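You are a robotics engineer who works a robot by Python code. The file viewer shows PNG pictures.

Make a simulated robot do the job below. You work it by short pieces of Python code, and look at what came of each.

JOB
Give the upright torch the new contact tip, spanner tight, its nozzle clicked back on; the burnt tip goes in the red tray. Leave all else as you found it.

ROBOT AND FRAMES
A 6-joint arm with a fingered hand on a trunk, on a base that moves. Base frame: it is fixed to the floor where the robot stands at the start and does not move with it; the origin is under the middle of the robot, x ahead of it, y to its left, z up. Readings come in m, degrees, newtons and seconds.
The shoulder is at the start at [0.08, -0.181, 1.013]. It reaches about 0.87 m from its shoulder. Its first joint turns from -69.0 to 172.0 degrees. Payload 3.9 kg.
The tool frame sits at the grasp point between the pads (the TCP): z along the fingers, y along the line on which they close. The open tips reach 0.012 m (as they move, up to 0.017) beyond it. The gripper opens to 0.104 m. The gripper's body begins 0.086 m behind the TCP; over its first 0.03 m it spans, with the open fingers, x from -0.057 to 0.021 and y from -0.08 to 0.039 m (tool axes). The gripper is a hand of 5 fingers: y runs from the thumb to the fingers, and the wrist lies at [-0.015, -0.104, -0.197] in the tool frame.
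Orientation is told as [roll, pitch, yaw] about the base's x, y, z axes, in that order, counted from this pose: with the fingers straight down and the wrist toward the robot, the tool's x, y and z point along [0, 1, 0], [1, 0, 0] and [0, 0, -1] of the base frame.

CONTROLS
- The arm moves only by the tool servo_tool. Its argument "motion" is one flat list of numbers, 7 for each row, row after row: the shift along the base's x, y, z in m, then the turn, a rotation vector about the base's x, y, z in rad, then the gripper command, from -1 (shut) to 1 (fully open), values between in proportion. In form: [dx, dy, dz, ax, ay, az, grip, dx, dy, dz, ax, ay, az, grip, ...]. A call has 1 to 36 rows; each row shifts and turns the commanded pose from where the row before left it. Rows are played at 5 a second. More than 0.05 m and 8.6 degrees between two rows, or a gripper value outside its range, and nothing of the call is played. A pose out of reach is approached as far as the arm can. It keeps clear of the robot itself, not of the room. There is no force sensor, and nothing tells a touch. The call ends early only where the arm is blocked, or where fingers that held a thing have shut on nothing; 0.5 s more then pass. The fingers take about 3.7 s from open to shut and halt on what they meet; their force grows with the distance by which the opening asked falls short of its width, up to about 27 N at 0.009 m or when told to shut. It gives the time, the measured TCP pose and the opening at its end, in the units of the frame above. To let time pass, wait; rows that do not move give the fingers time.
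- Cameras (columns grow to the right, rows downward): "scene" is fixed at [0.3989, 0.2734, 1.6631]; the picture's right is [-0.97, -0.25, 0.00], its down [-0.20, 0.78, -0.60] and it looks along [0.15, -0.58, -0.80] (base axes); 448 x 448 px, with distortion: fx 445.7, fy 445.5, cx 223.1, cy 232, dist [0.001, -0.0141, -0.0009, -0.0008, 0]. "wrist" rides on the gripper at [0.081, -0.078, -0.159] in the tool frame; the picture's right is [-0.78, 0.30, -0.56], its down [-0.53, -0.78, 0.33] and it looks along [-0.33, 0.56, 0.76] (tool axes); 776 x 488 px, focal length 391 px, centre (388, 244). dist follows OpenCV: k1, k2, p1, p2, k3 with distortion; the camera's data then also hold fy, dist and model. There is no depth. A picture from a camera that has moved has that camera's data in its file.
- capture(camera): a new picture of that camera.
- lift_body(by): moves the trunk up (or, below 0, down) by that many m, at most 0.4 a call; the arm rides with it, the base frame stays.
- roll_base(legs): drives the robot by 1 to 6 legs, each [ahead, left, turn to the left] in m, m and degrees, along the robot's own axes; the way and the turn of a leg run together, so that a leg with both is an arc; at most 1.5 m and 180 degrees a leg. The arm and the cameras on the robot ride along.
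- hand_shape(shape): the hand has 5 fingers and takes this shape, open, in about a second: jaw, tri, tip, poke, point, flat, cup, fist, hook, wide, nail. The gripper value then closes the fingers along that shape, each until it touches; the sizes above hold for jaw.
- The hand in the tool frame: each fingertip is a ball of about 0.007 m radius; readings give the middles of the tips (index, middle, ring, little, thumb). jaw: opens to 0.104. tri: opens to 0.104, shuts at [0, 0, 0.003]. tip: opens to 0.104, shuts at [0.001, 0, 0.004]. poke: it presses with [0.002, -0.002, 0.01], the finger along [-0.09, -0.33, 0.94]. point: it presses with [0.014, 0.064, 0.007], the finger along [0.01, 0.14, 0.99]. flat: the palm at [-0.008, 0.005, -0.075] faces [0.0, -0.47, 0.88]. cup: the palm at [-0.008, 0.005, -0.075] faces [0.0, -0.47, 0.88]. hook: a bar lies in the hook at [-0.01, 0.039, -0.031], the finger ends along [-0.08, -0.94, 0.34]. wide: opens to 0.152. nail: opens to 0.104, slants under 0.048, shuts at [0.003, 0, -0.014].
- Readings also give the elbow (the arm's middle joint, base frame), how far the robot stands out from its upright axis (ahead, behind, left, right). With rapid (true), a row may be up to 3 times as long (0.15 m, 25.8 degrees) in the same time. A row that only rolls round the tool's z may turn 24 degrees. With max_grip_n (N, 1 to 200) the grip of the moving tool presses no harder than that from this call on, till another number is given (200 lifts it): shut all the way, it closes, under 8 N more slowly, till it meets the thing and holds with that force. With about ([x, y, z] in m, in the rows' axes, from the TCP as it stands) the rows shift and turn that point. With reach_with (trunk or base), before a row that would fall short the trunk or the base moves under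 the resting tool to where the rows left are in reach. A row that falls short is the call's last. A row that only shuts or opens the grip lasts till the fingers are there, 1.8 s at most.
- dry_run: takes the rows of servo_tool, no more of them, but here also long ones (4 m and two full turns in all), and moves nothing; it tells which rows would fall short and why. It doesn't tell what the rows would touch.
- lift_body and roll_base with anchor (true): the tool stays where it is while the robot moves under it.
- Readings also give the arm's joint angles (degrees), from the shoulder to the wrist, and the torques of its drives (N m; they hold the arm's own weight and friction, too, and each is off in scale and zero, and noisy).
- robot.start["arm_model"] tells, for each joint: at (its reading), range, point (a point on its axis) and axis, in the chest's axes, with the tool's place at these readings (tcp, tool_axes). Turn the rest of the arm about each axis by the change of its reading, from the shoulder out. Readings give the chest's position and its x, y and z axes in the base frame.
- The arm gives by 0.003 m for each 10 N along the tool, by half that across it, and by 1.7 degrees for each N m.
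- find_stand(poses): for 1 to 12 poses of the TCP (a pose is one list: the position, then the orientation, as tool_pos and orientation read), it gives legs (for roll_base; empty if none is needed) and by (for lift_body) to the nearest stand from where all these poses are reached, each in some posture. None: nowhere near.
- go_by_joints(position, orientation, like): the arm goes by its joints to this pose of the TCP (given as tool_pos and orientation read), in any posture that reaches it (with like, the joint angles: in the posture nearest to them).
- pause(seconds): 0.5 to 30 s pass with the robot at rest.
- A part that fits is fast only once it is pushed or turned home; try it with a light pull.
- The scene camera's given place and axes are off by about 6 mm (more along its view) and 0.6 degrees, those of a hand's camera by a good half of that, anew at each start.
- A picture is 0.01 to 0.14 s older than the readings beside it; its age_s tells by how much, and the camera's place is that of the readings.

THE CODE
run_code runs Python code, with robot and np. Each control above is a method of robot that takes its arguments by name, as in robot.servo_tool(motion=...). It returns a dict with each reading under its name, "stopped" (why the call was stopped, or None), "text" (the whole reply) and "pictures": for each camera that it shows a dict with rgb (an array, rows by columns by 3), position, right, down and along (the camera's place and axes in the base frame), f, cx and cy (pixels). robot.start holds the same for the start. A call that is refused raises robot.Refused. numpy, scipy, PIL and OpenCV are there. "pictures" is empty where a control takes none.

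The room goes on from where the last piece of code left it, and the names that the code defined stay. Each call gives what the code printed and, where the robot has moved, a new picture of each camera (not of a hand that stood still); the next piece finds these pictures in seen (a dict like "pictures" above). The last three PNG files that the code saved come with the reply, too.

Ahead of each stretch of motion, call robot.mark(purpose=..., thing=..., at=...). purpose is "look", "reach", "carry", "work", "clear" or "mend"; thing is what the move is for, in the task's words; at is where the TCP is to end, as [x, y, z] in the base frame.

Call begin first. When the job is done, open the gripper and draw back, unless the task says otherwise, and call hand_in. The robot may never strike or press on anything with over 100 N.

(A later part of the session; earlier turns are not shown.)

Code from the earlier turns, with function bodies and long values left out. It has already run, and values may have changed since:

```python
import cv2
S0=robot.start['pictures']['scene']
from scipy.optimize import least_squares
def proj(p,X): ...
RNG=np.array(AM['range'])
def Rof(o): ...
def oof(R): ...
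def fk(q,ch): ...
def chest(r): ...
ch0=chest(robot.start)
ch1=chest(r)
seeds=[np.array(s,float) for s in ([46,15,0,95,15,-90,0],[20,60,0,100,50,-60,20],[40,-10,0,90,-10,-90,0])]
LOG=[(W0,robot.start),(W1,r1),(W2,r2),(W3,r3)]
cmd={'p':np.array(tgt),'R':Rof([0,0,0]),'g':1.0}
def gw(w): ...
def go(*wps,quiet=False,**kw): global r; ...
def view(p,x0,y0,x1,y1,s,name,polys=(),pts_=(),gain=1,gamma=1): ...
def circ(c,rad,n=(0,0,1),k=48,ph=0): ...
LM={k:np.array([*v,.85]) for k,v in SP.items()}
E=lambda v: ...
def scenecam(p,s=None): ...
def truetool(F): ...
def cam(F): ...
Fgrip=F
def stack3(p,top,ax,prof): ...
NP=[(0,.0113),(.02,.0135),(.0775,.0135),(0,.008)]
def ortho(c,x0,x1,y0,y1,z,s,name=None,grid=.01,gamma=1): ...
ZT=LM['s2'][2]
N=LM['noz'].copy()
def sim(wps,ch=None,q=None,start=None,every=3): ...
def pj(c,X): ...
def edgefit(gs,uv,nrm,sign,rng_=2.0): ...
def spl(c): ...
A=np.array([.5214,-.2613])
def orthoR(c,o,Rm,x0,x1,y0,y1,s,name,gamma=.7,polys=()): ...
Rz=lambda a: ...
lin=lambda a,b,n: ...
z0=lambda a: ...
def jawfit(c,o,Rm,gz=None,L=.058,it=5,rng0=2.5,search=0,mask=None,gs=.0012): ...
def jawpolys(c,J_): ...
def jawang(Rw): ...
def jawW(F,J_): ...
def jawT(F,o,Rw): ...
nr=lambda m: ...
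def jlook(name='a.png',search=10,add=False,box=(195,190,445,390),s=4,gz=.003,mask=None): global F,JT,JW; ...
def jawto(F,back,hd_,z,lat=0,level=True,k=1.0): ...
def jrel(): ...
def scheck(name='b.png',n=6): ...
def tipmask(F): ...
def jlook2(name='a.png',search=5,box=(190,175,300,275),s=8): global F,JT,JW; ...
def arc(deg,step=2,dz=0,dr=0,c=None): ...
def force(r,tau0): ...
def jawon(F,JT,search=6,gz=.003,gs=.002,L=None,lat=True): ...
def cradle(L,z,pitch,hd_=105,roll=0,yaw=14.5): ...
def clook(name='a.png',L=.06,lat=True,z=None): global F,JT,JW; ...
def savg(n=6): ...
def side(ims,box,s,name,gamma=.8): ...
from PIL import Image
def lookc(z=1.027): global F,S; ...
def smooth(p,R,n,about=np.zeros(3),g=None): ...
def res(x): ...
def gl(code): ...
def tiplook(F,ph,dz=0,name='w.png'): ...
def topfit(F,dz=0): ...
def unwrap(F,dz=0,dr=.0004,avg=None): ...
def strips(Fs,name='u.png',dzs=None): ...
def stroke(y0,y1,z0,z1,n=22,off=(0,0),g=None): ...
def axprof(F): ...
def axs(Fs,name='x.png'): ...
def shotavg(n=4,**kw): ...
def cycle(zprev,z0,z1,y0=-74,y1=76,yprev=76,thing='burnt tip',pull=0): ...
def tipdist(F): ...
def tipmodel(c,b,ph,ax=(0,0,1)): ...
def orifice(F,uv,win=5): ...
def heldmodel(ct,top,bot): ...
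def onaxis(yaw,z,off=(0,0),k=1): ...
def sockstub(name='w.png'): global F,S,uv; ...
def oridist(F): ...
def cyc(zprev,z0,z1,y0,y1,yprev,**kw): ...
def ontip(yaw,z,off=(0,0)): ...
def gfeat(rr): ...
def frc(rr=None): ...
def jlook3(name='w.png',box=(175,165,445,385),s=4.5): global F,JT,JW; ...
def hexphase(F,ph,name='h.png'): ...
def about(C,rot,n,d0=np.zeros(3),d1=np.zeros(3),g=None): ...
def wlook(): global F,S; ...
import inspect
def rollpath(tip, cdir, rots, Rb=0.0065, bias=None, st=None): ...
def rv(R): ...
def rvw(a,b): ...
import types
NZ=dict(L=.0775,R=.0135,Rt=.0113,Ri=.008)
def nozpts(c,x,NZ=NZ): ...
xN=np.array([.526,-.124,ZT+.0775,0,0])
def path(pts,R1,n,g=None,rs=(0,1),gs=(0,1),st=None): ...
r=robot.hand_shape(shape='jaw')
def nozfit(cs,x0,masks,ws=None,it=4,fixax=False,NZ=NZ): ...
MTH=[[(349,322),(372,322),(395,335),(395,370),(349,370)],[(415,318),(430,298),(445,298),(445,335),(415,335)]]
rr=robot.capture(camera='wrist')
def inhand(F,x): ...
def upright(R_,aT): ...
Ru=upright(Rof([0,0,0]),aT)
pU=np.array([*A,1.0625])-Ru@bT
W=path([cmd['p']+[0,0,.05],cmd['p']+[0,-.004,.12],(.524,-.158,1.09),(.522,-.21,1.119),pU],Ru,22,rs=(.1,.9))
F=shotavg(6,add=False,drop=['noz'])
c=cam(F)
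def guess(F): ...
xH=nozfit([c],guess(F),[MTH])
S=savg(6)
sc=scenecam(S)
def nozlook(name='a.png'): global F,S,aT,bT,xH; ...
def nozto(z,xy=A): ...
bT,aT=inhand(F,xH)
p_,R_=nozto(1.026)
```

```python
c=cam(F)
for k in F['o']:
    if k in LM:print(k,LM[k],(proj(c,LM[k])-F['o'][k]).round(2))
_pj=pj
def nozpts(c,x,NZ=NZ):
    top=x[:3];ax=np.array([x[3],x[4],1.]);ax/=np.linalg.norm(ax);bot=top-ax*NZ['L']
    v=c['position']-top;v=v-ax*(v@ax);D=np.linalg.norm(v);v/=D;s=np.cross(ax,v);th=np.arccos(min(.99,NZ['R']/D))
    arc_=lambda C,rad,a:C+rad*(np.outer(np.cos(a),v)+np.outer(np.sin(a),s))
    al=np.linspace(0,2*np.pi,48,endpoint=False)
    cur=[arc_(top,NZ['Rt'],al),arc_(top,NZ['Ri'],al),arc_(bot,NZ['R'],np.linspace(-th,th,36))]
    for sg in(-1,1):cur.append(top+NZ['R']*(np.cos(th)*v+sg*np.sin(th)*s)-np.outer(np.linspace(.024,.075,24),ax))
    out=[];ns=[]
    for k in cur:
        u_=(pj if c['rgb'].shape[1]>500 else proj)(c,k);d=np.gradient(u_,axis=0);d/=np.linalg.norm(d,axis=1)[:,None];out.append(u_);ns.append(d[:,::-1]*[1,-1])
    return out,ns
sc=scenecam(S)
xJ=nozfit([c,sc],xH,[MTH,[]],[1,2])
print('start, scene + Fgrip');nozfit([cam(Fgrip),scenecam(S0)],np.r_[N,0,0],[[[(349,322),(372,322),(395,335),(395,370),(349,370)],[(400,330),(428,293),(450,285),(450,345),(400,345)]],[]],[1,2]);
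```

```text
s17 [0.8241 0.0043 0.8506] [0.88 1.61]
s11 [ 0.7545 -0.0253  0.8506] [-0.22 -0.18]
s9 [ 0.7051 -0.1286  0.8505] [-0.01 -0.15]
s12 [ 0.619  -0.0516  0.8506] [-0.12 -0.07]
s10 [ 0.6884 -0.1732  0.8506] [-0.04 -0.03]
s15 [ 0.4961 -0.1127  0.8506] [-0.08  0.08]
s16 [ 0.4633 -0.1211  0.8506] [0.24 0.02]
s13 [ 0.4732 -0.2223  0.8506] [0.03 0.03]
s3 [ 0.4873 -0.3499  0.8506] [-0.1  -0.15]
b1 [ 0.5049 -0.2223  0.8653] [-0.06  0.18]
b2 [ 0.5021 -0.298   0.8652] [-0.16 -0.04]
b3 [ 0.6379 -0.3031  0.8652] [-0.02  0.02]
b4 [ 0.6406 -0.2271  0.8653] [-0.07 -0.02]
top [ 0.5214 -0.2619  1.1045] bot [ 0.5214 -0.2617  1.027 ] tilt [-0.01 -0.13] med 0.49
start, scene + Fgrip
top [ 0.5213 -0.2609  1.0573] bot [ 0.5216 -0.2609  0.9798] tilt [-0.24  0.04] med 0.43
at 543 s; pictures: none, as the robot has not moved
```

```python
bT,aT=inhand(F,xJ)
p0_=cmd['p'].copy()
go(dict(p=p0_+[0,.0007,-.002],n=1),dict(p=p0_+[0,.0008,-.008],n=3));f1=frc();print(f1)
if abs(f1[2])<1.5:
    go(dict(p=p0_+[0,.0008,-.024],n=4));f1=frc();print(f1)
    if abs(f1[2])<1.5:
        go(dict(p=p0_+[0,.0008,-.041],n=4));f1=frc();print(f1)
def nozlook(name='a.png'):
    global F,xH,bT,aT,S
    F=shotavg(6,add=False,drop=['noz','s17']);c=cam(F);S=savg(6);sc=scenecam(S)
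    x1=nozfit([c],guess(F),[MTH]);xH=nozfit([c,sc],x1,[MTH,[]],[1,2]);bT,aT=inhand(F,xH);print('in hand',bT,aT,'tips',[r['fingertips'][i] for i in (0,1,4)],'force',frc())
    view(c,280,245,460,385,6,name,nozpts(c,xH)[0],gamma=.7)
    view(S,205,175,250,245,13,'s.png',nozpts(sc,xH)[0],gamma=.7)
nozlook()
```

```text
t 544.1 stopped None pos [0.5201, -0.2632, 1.0693] ori [0.8, -2.1, 0.1] w 0.0229 
 q [16.0, 35.0, 0.0, 119.1, 30.3, -91.6, 19.0] tau [11.37, 5.87, -0.3, 4.05, -1.2, 0.46, 0.11]
[-0.6  0.6  0.2]
t 545.3 stopped None pos [0.5195, -0.2639, 1.0535] ori [0.8, -2.1, 0.1] w 0.0228 
 q [14.4, 34.2, 0.0, 118.0, 29.1, -89.4, 18.2] tau [12.07, 5.72, -0.26, 4.23, -1.15, 0.52, 0.05]
[-0.6  0.5 -0.3]
t 546.4 stopped None pos [0.5208, -0.263, 1.037] ori [0.8, -2.1, 0.1] w 0.0228 
 q [12.8, 33.3, 0.0, 116.8, 28.0, -87.0, 17.3] tau [11.3, 6.03, -0.32, 3.89, -1.18, 0.69, 0.08]
[-0.9  2.4  1.3]
seen tool [ 0.5198 -0.2644  1.0375] [ 0.8  -2.08  0.18] err mm [-0.11 -0.83 -0.11] n 12 bad [] max 1.6
top [ 0.5224 -0.2611  1.0634] bot [ 0.522  -0.2609  0.9859] tilt [ 0.28 -0.19] med 0.42
top [ 0.5223 -0.261   1.0637] bot [ 0.521  -0.2601  0.9862] tilt [ 0.98 -0.67] med 0.55
in hand [ 0.0036 -0.0007  0.0514] [ 0.0023  0.0533 -0.9986] tips [[0.0068, 0.0205, 0.0035], [-0.0114, 0.0167, 0.0028], [0.0013, -0.0153, 0.0021]] force [-0.9  2.4  1.3]
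at 546 s; pictures: scene, wrist, a.png, s.png
```

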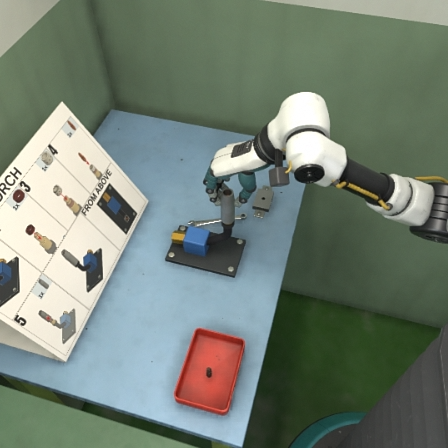

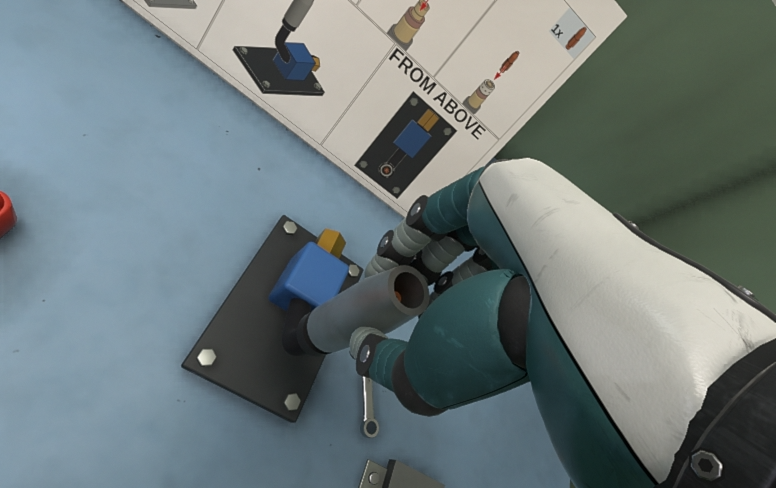

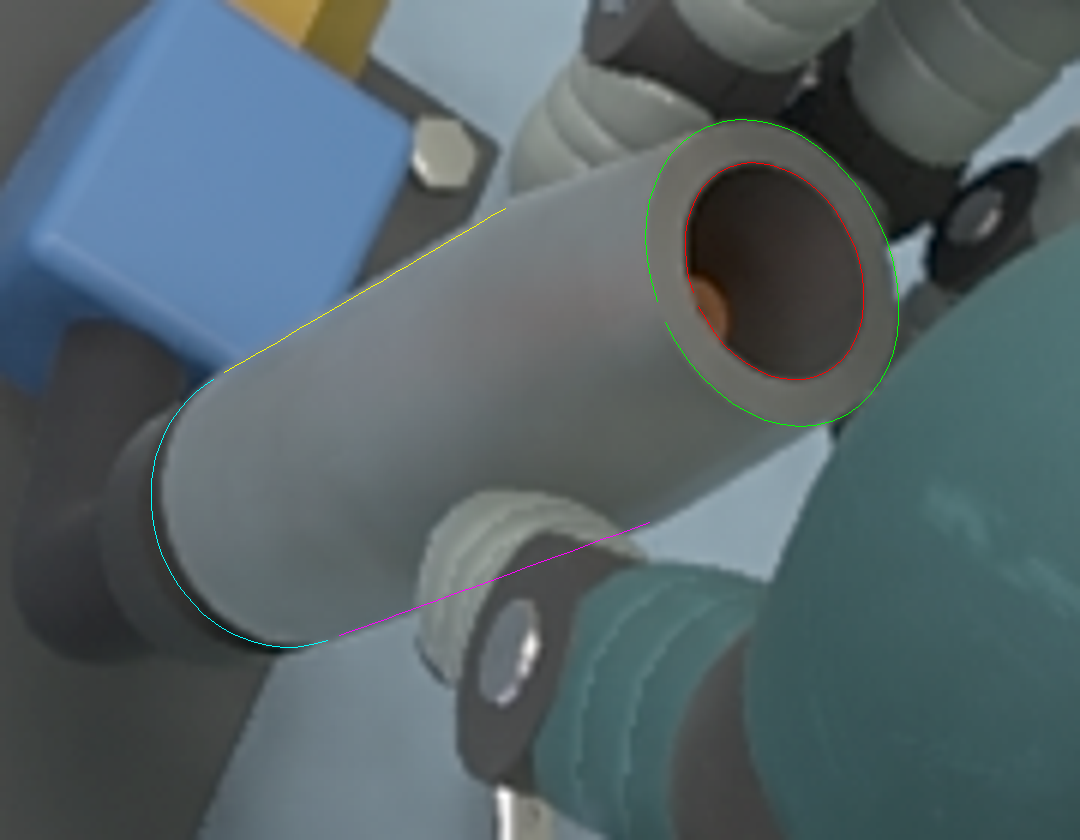

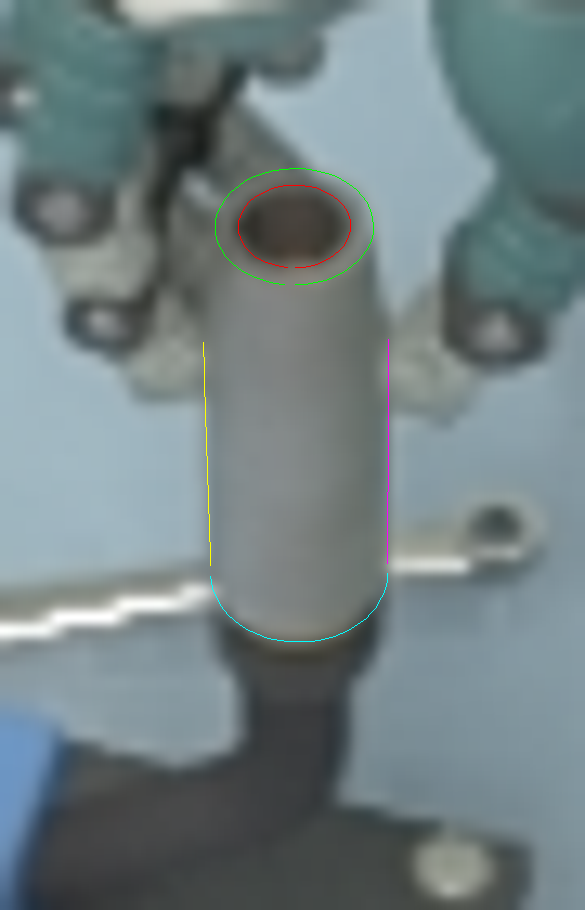

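```python
p1_=cmd['p'].copy()
robot.mark(purpose="work",thing="nozzle",at=[float(x) for x in p1_+[-.0008,0,-.007]])
go(dict(p=p1_+[-.0008,0,-.005],n=2),dict(p=p1_+[-.0008,0,-.011],n=4));nozlook()
```

```text
t 547.9 stopped None pos [0.5186, -0.2645, 1.0297] ori [0.6, -2.5, 0.1] w 0.0229 
 q [11.7, 32.9, 0.0, 116.5, 27.3, -85.4, 17.1] tau [7.7, 5.12, -0.36, 2.96, -0.48, 0.06, 0.05]
seen tool [ 0.5188 -0.2643  1.0301] [ 0.74 -2.49  0.17] err mm [-0.24 -0.68  3.48] n 11 bad [] max 1.7
top [ 0.5216 -0.2613  1.0565] bot [ 0.5217 -0.2611  0.979 ] tilt [-0.08 -0.09] med 0.37
top [ 0.5214 -0.2611  1.0568] bot [ 0.5215 -0.2612  0.9793] tilt [-0.09  0.06] med 0.65
in hand [0.0024 0.0005 0.0509] [ 0.0139  0.0418 -0.999 ] tips [[0.0068, 0.0205, 0.0035], [-0.0114, 0.0167, 0.0028], [0.0001, -0.0155, 0.0025]] force [0.4 1.1 6.4]
at 548 s; pictures: scene, wrist, a.png, s.png
```

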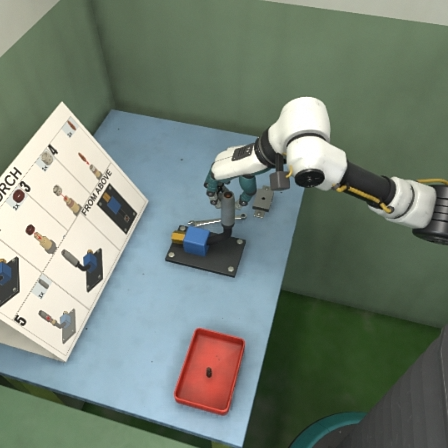

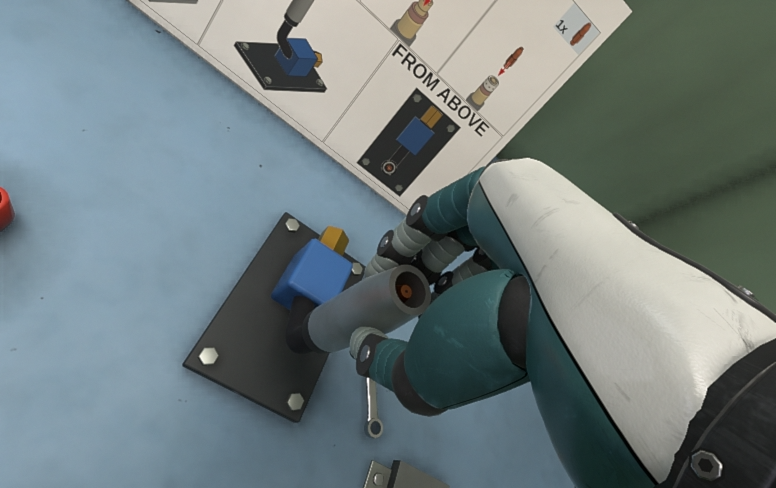

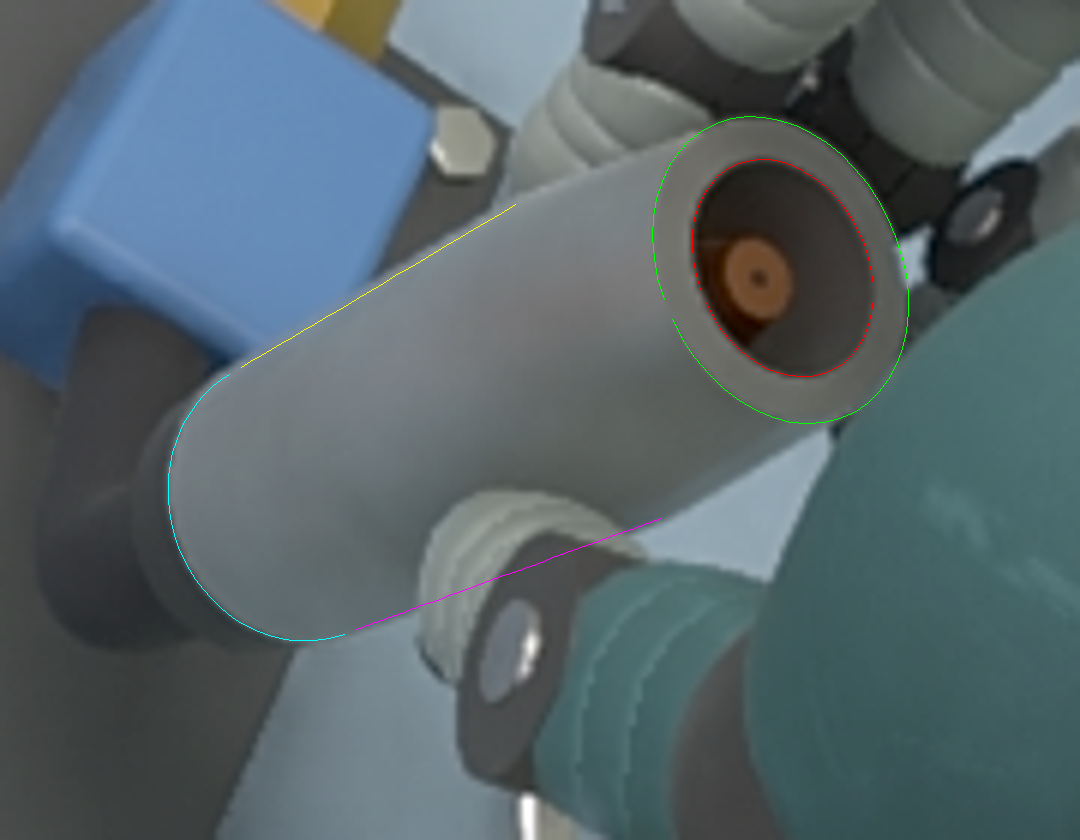

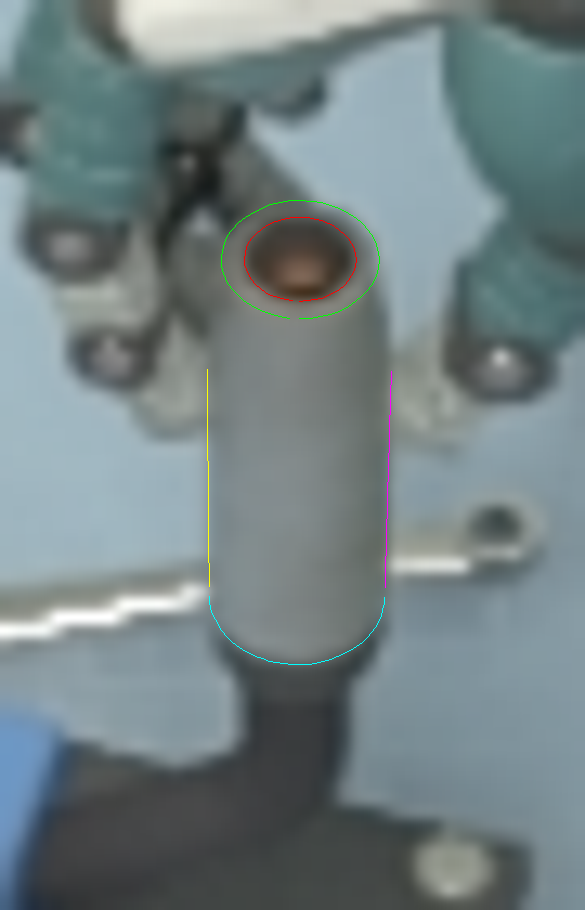

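```python
go(dict(p=p1_+[-.0008,0,-.013],n=2));print(frc())
go(dict(p=p1_+[-.0008,0,-.0052],n=4));nozlook()
```

```text
t 548.4 stopped None pos [0.5185, -0.2642, 1.0293] ori [0.7, -2.6, 0.1] w 0.0231 
 q [11.6, 32.8, 0.0, 116.5, 27.0, -85.3, 17.0] tau [6.94, 4.26, -0.48, 2.42, -0.02, -0.21, -0.02]
[1.3 0.5 8.5]
t 549.7 stopped None pos [0.5186, -0.2639, 1.0315] ori [0.8, -2.0, 0.1] w 0.0221 
 q [12.1, 32.8, 0.0, 116.6, 27.4, -86.3, 17.0] tau [11.68, 4.89, -0.09, 4.69, -1.01, 0.53, 0.08]
seen tool [ 0.519  -0.264   1.0313] [ 0.8  -2.07  0.21] err mm [-0.11 -0.39 -1.11] n 12 bad [] max 1.3
top [ 0.5214 -0.2612  1.0568] bot [ 0.5216 -0.2611  0.9793] tilt [-0.17 -0.1 ] med 0.44
top [ 0.5214 -0.2611  1.0569] bot [ 0.5215 -0.2612  0.9794] tilt [-0.11  0.06] med 0.63
in hand [0.002  0.0007 0.0519] [ 0.0151  0.0342 -0.9993] tips [[0.0058, 0.0209, 0.004], [-0.0114, 0.0167, 0.0028], [0.0001, -0.0155, 0.0025]] force [ 0.3  0.3 -0.3]
at 550 s; pictures: scene, wrist, a.png, s.png
```

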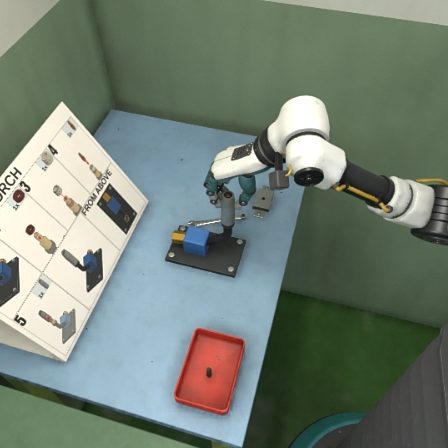

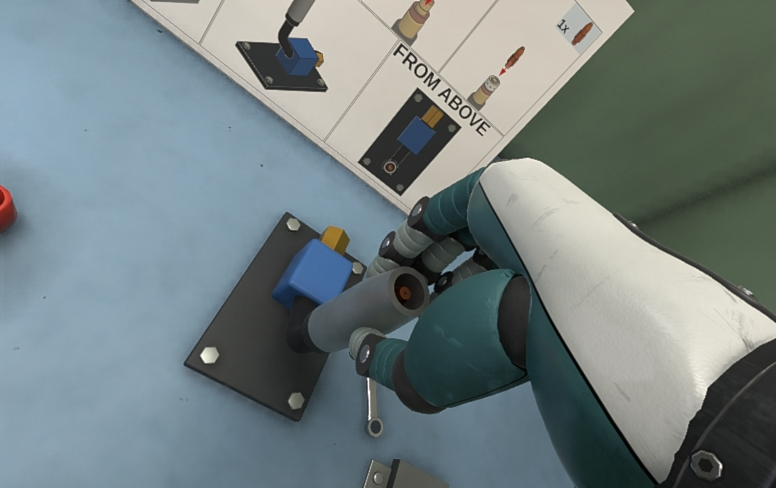

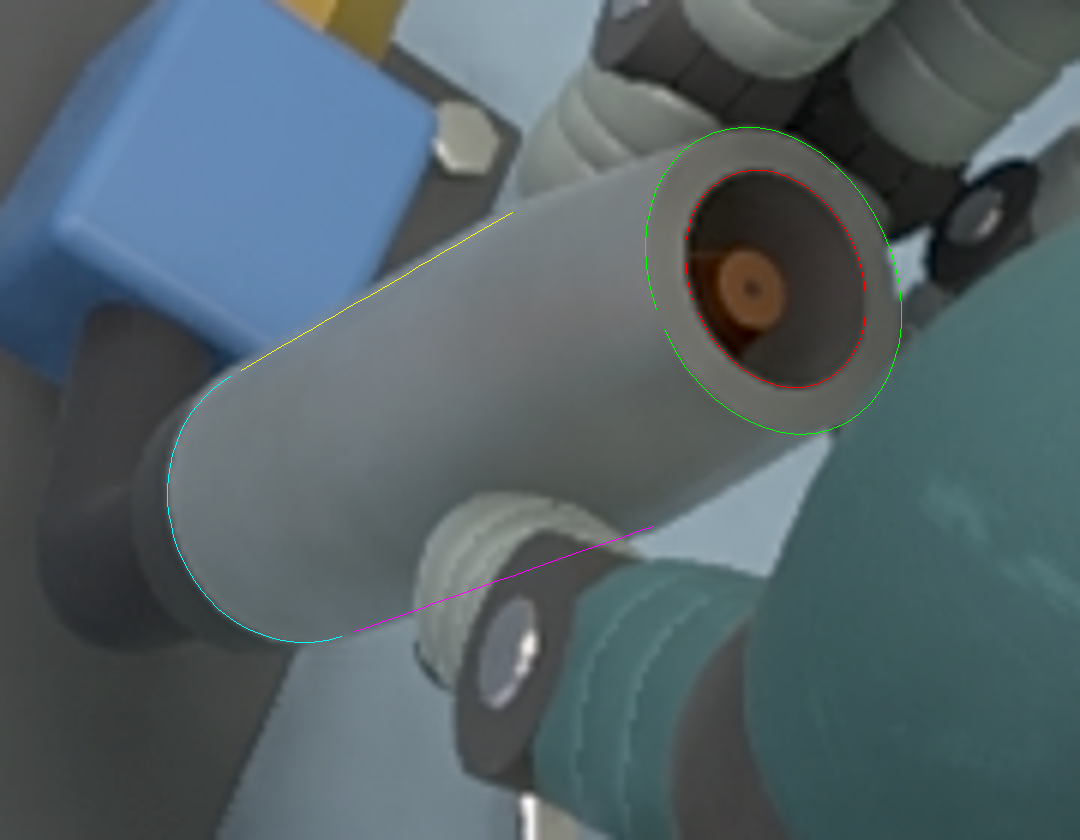

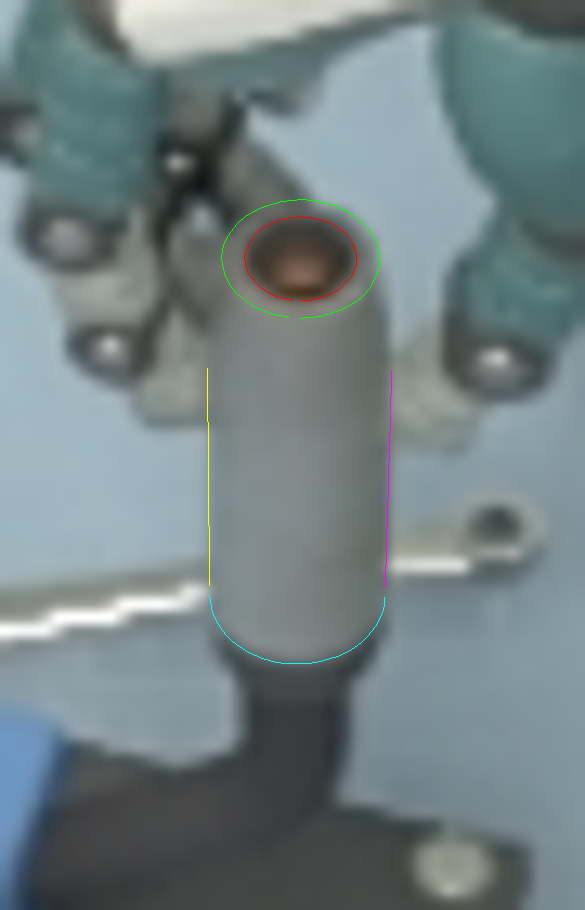

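```python
go(dict(p=p1_+[-.0008,0,-.0032],n=2));nozlook()
```

```text
t 550.3 stopped None pos [0.5188, -0.2638, 1.032] ori [0.8, -1.9, 0.1] w 0.0218 
 q [12.3, 32.7, 0.0, 116.7, 27.4, -86.6, 17.0] tau [13.63, 5.16, -0.23, 5.52, -1.15, 0.84, 0.16]
seen tool [ 0.5192 -0.2639  1.0318] [ 0.82 -1.95  0.19] err mm [ 0.16 -0.29 -2.59] n 12 bad [] max 1.5
top [ 0.5216 -0.2613  1.0567] bot [ 0.5217 -0.2612  0.9792] tilt [-0.06 -0.09] med 0.45
top [ 0.5214 -0.2612  1.0569] bot [ 0.5215 -0.2614  0.9794] tilt [-0.01  0.14] med 0.56
in hand [0.0018 0.0004 0.0524] [ 0.0167  0.0339 -0.9993] tips [[0.0051, 0.0206, 0.0043], [-0.0114, 0.0167, 0.0028], [-0.0006, -0.0156, 0.0019]] force [ 0.9  0.1 -3.6]
at 550 s; pictures: scene, wrist, a.png, s.png
```

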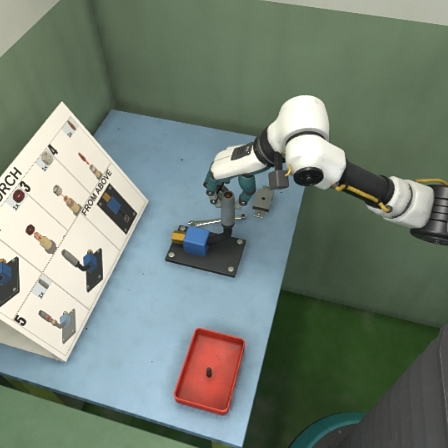

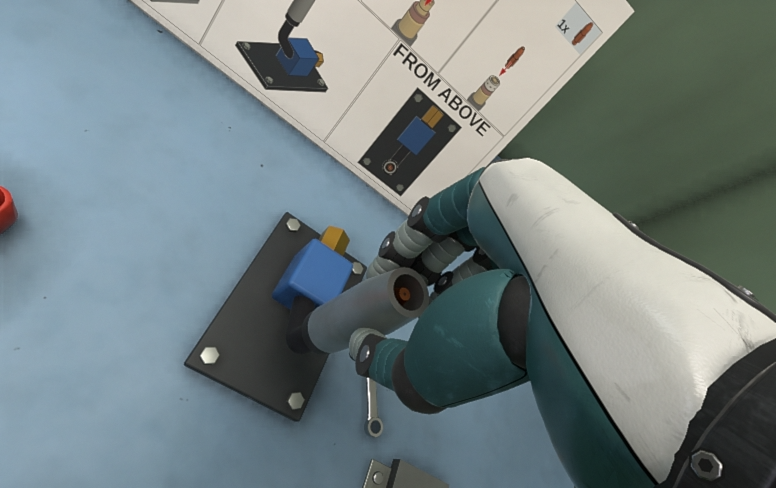

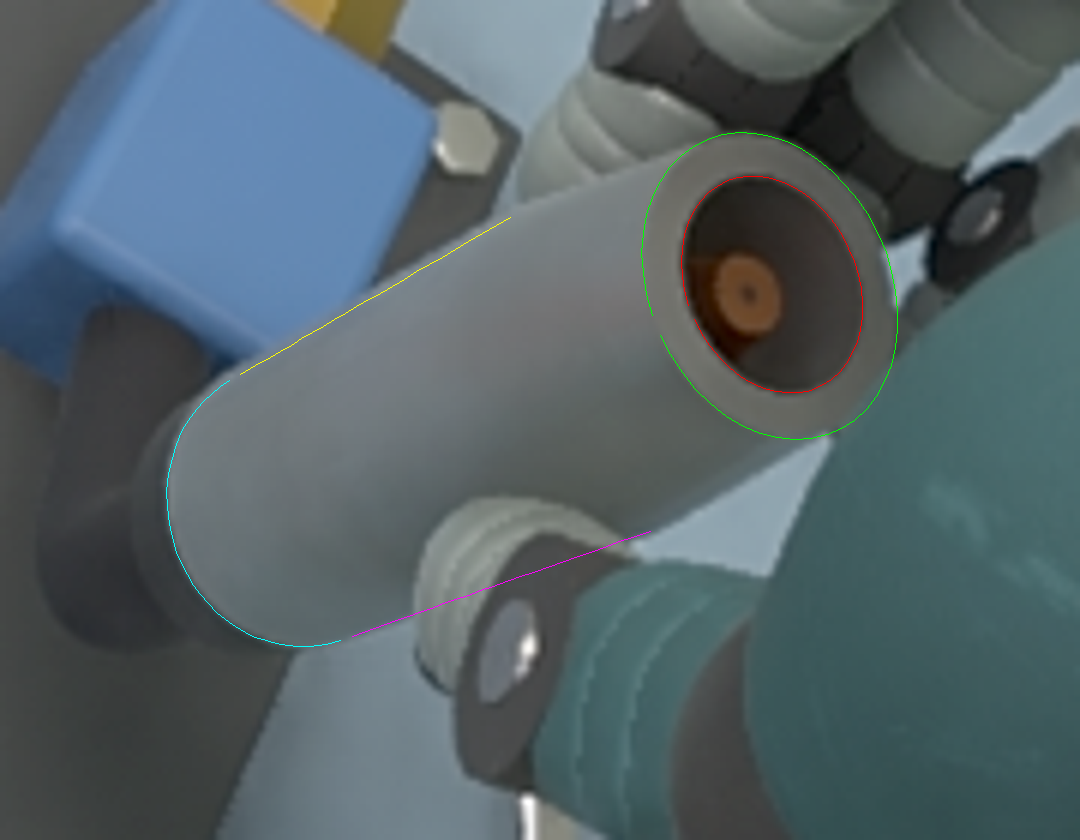

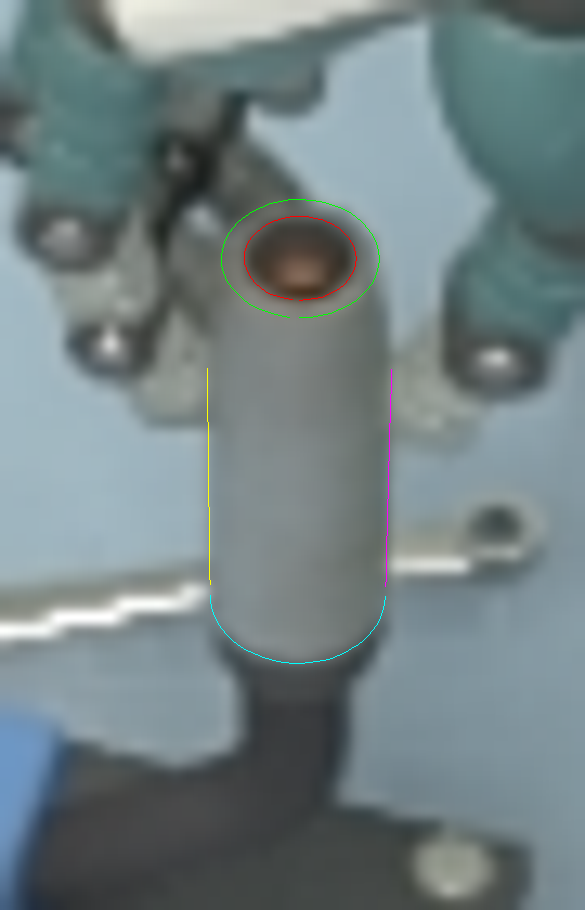

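```python
pc_=np.array([.521,-.266,1.095])
robot.mark(purpose="clear",thing="nozzle",at=[float(x) for x in pc_])
go(dict(p=p1_+[-.0008,0,-.0065],n=1),dict(g=gw(.048),gnow=True,n=1),*[dict(p=np.r_[p1_[:2]+(pc_[:2]-p1_[:2])*s_**2,1.031+(1.095-1.031)*s_],n=1) for s_ in (.06,.22,.45,.7,.9,1)])
F=shotavg(6,add=False,drop=['s17']);c=cam(F);S=savg(6);sc=scenecam(S)
xE=nozfit([c,sc],np.r_[N,0,0],[[],[]],[1,2])
ortho(c,.49,.67,-.42,-.22,ZT+.003,5000,'o.png',gamma=.8)
for k_ in ['robot x, y, heading','chest position','chest axes','trunk travel left (down, up)','stands out','elbow']:print(k_,r[k_])
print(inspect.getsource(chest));print(RNG,seeds);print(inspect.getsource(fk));print(robot.start['chest position'],robot.start['chest axes'])
```

```text
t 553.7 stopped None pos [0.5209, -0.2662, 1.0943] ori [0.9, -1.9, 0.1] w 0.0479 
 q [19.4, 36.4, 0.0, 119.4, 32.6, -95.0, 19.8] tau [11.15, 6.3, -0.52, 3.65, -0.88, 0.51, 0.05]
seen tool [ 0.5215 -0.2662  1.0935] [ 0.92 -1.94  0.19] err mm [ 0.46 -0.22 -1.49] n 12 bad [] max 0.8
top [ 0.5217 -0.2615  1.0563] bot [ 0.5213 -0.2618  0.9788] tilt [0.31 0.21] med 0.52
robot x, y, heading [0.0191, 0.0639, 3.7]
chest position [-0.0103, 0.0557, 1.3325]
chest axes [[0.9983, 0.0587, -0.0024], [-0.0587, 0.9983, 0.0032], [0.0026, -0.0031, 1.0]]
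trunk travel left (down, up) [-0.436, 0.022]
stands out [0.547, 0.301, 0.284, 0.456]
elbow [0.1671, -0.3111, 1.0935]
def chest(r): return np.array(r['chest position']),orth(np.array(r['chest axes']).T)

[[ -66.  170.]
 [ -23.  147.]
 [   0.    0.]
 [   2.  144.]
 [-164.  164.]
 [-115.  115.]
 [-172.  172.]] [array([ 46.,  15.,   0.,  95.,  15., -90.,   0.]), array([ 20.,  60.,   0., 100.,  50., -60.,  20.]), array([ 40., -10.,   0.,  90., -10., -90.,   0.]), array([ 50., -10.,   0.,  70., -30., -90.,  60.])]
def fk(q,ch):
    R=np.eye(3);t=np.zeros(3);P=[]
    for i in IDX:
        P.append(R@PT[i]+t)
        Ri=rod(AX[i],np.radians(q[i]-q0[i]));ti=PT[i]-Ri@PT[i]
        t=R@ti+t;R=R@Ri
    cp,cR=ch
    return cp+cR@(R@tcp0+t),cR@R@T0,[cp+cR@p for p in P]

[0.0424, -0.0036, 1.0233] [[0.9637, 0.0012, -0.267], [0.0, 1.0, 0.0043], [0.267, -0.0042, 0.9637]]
at 554 s; pictures: scene, wrist, o.png
```

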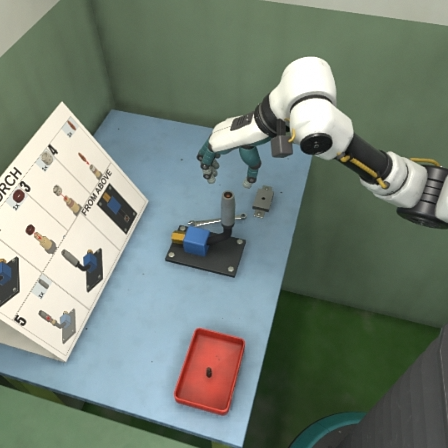

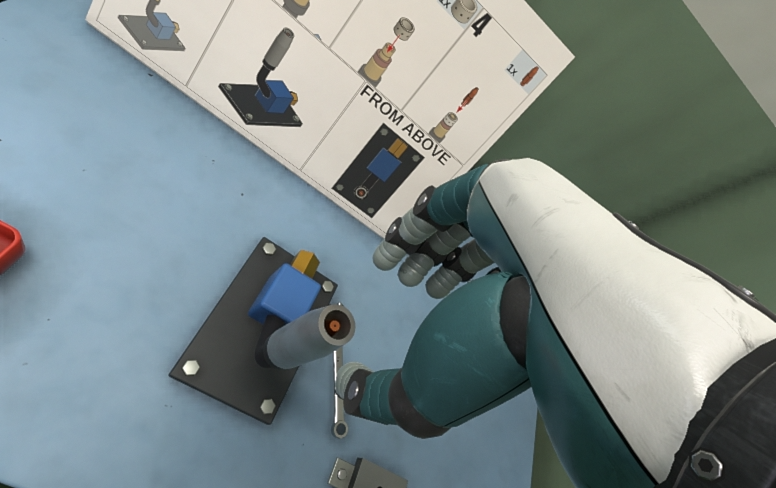

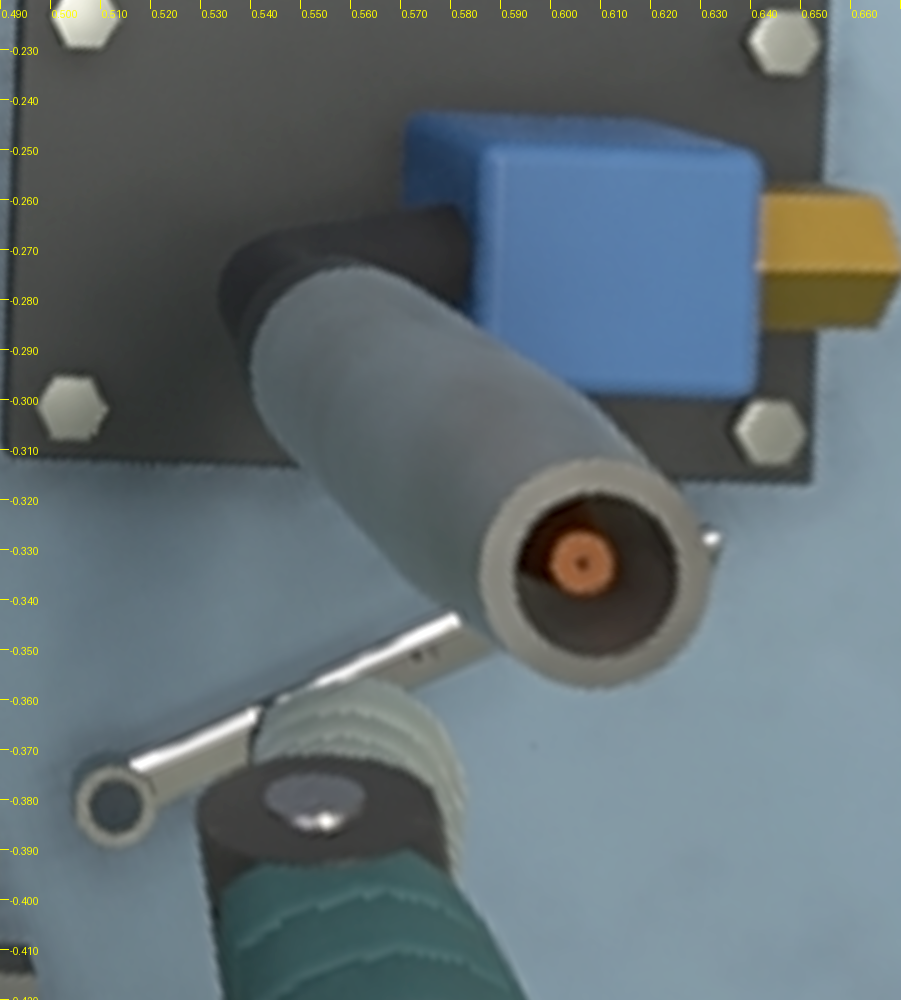

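```python
pk=np.array([.570,-.3525,.8422]);pl_=np.array([.650,.0517,.8422])
for yw in (100,110,116):
    poses=[[*pk,0,0,yw],[pk[0],pk[1]-.02,1.09,0,0,yw],[.62,-.2,1.0,0,0,95],[*pl_,0,0,86],[pl_[0],pl_[1],.95,0,0,86]]
    for sel in ([0],[0,3],[0,2,3,4],[0,1,2,3,4]):
        print(yw,sel,robot.find_stand(poses=[[float(x) for x in poses[i]] for i in sel])['text'].replace('\n',' | ')[:300])
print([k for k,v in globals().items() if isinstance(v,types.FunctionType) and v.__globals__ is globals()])
```

```text
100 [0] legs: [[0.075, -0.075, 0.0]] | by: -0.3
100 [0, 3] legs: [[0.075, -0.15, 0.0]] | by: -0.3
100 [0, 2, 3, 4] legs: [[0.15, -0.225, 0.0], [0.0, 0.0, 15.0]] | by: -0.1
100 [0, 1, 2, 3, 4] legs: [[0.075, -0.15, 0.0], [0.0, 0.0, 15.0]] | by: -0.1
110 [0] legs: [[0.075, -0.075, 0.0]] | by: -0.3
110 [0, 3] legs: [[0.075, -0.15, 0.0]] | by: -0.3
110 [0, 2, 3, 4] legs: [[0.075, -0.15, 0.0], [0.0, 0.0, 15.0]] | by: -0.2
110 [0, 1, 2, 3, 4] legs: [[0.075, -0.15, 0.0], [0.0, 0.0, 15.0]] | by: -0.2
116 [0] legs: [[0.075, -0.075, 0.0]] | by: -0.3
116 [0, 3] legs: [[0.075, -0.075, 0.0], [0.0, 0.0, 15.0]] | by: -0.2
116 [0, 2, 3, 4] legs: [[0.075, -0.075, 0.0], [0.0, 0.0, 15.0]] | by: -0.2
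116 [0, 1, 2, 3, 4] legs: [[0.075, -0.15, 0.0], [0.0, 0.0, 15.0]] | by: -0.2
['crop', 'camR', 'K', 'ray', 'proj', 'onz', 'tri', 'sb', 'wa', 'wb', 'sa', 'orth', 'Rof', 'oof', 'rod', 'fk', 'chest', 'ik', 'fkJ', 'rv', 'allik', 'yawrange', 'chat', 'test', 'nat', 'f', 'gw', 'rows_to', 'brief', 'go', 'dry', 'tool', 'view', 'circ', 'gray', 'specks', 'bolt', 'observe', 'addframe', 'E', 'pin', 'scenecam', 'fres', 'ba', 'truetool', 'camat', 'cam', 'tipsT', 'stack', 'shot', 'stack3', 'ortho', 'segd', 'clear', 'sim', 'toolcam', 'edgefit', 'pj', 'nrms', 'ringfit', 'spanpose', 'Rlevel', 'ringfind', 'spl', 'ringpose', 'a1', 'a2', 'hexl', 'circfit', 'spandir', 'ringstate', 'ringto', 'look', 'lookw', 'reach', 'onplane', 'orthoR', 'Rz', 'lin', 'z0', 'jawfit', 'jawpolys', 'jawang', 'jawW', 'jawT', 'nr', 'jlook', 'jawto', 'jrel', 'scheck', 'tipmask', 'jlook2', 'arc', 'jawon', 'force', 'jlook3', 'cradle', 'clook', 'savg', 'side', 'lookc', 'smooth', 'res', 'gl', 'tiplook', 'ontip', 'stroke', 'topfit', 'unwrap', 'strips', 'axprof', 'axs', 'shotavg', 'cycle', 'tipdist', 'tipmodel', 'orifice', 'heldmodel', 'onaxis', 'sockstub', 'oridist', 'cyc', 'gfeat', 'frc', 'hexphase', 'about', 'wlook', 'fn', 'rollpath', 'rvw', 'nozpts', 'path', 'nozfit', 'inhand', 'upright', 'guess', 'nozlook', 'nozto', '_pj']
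at 554 s; pictures: scene, wrist
```

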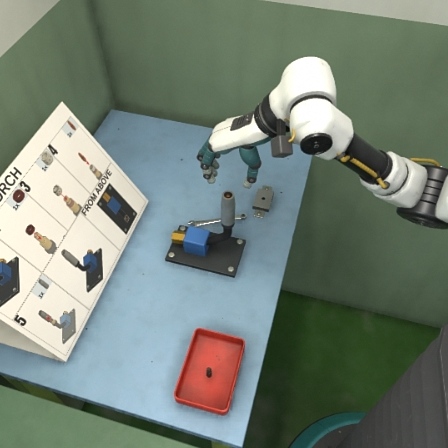

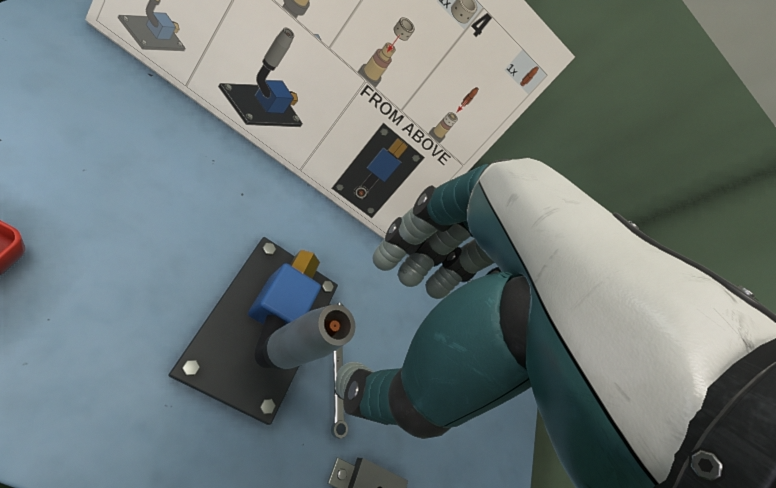

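```python
print(ch0,ch1)
print(robot.start['text'])
Image.fromarray(np.hstack([S0['rgb'],savg(3)['rgb']]).astype(np.uint8)).resize((1792,896),Image.BICUBIC).save('s.png')
Image.fromarray(np.vstack([LOG[0][0]['rgb'],LOG[1][0]['rgb']])).resize((1164,1464)).save('w.png')
```

```text
(array([ 0.0424, -0.0036,  1.0233]), array([[ 0.9637, -0.    ,  0.267 ],
       [ 0.0012,  1.    , -0.0042],
       [-0.267 ,  0.0043,  0.9637]])) (array([-0.0295, -0.006 ,  1.3324]), array([[ 1.    ,  0.    ,  0.0013],
       [ 0.    ,  1.    , -0.0045],
       [-0.0013,  0.0045,  1.    ]]))
time: 0.0
tool_pos: [0.3044, -0.5815, 1.1529]
orientation: [0.1, 0.1, 0.1]
width: 0.1039
shape: jaw
fingertips: [[0.0062, 0.057, 0.0032], [-0.0113, 0.0592, 0.0037], [-0.0276, 0.0591, 0.0004], [-0.0433, 0.0567, -0.0185], [-0.0003, -0.0592, 0.0012]]
joint angles: [61.6, 113.1, 0.0, 86.7, 112.4, -100.4, -3.2]
joint torques: [1.54, 8.13, -0.55, -0.12, -0.61, 0.4, 0.16]
elbow: [0.0094, -0.488, 1.1279]
trunk travel left (down, up): [-0.135, 0.322]
robot x, y, heading: [0.0029, -0.0015, -0.3]
stands out: [0.381, 0.284, 0.284, 0.644]
chest position: [0.0424, -0.0036, 1.0233]
chest axes: [[0.9637, 0.0012, -0.267], [0.0, 1.0, 0.0043], [0.267, -0.0042, 0.9637]]
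at 554 s; pictures: s.png, w.png
```

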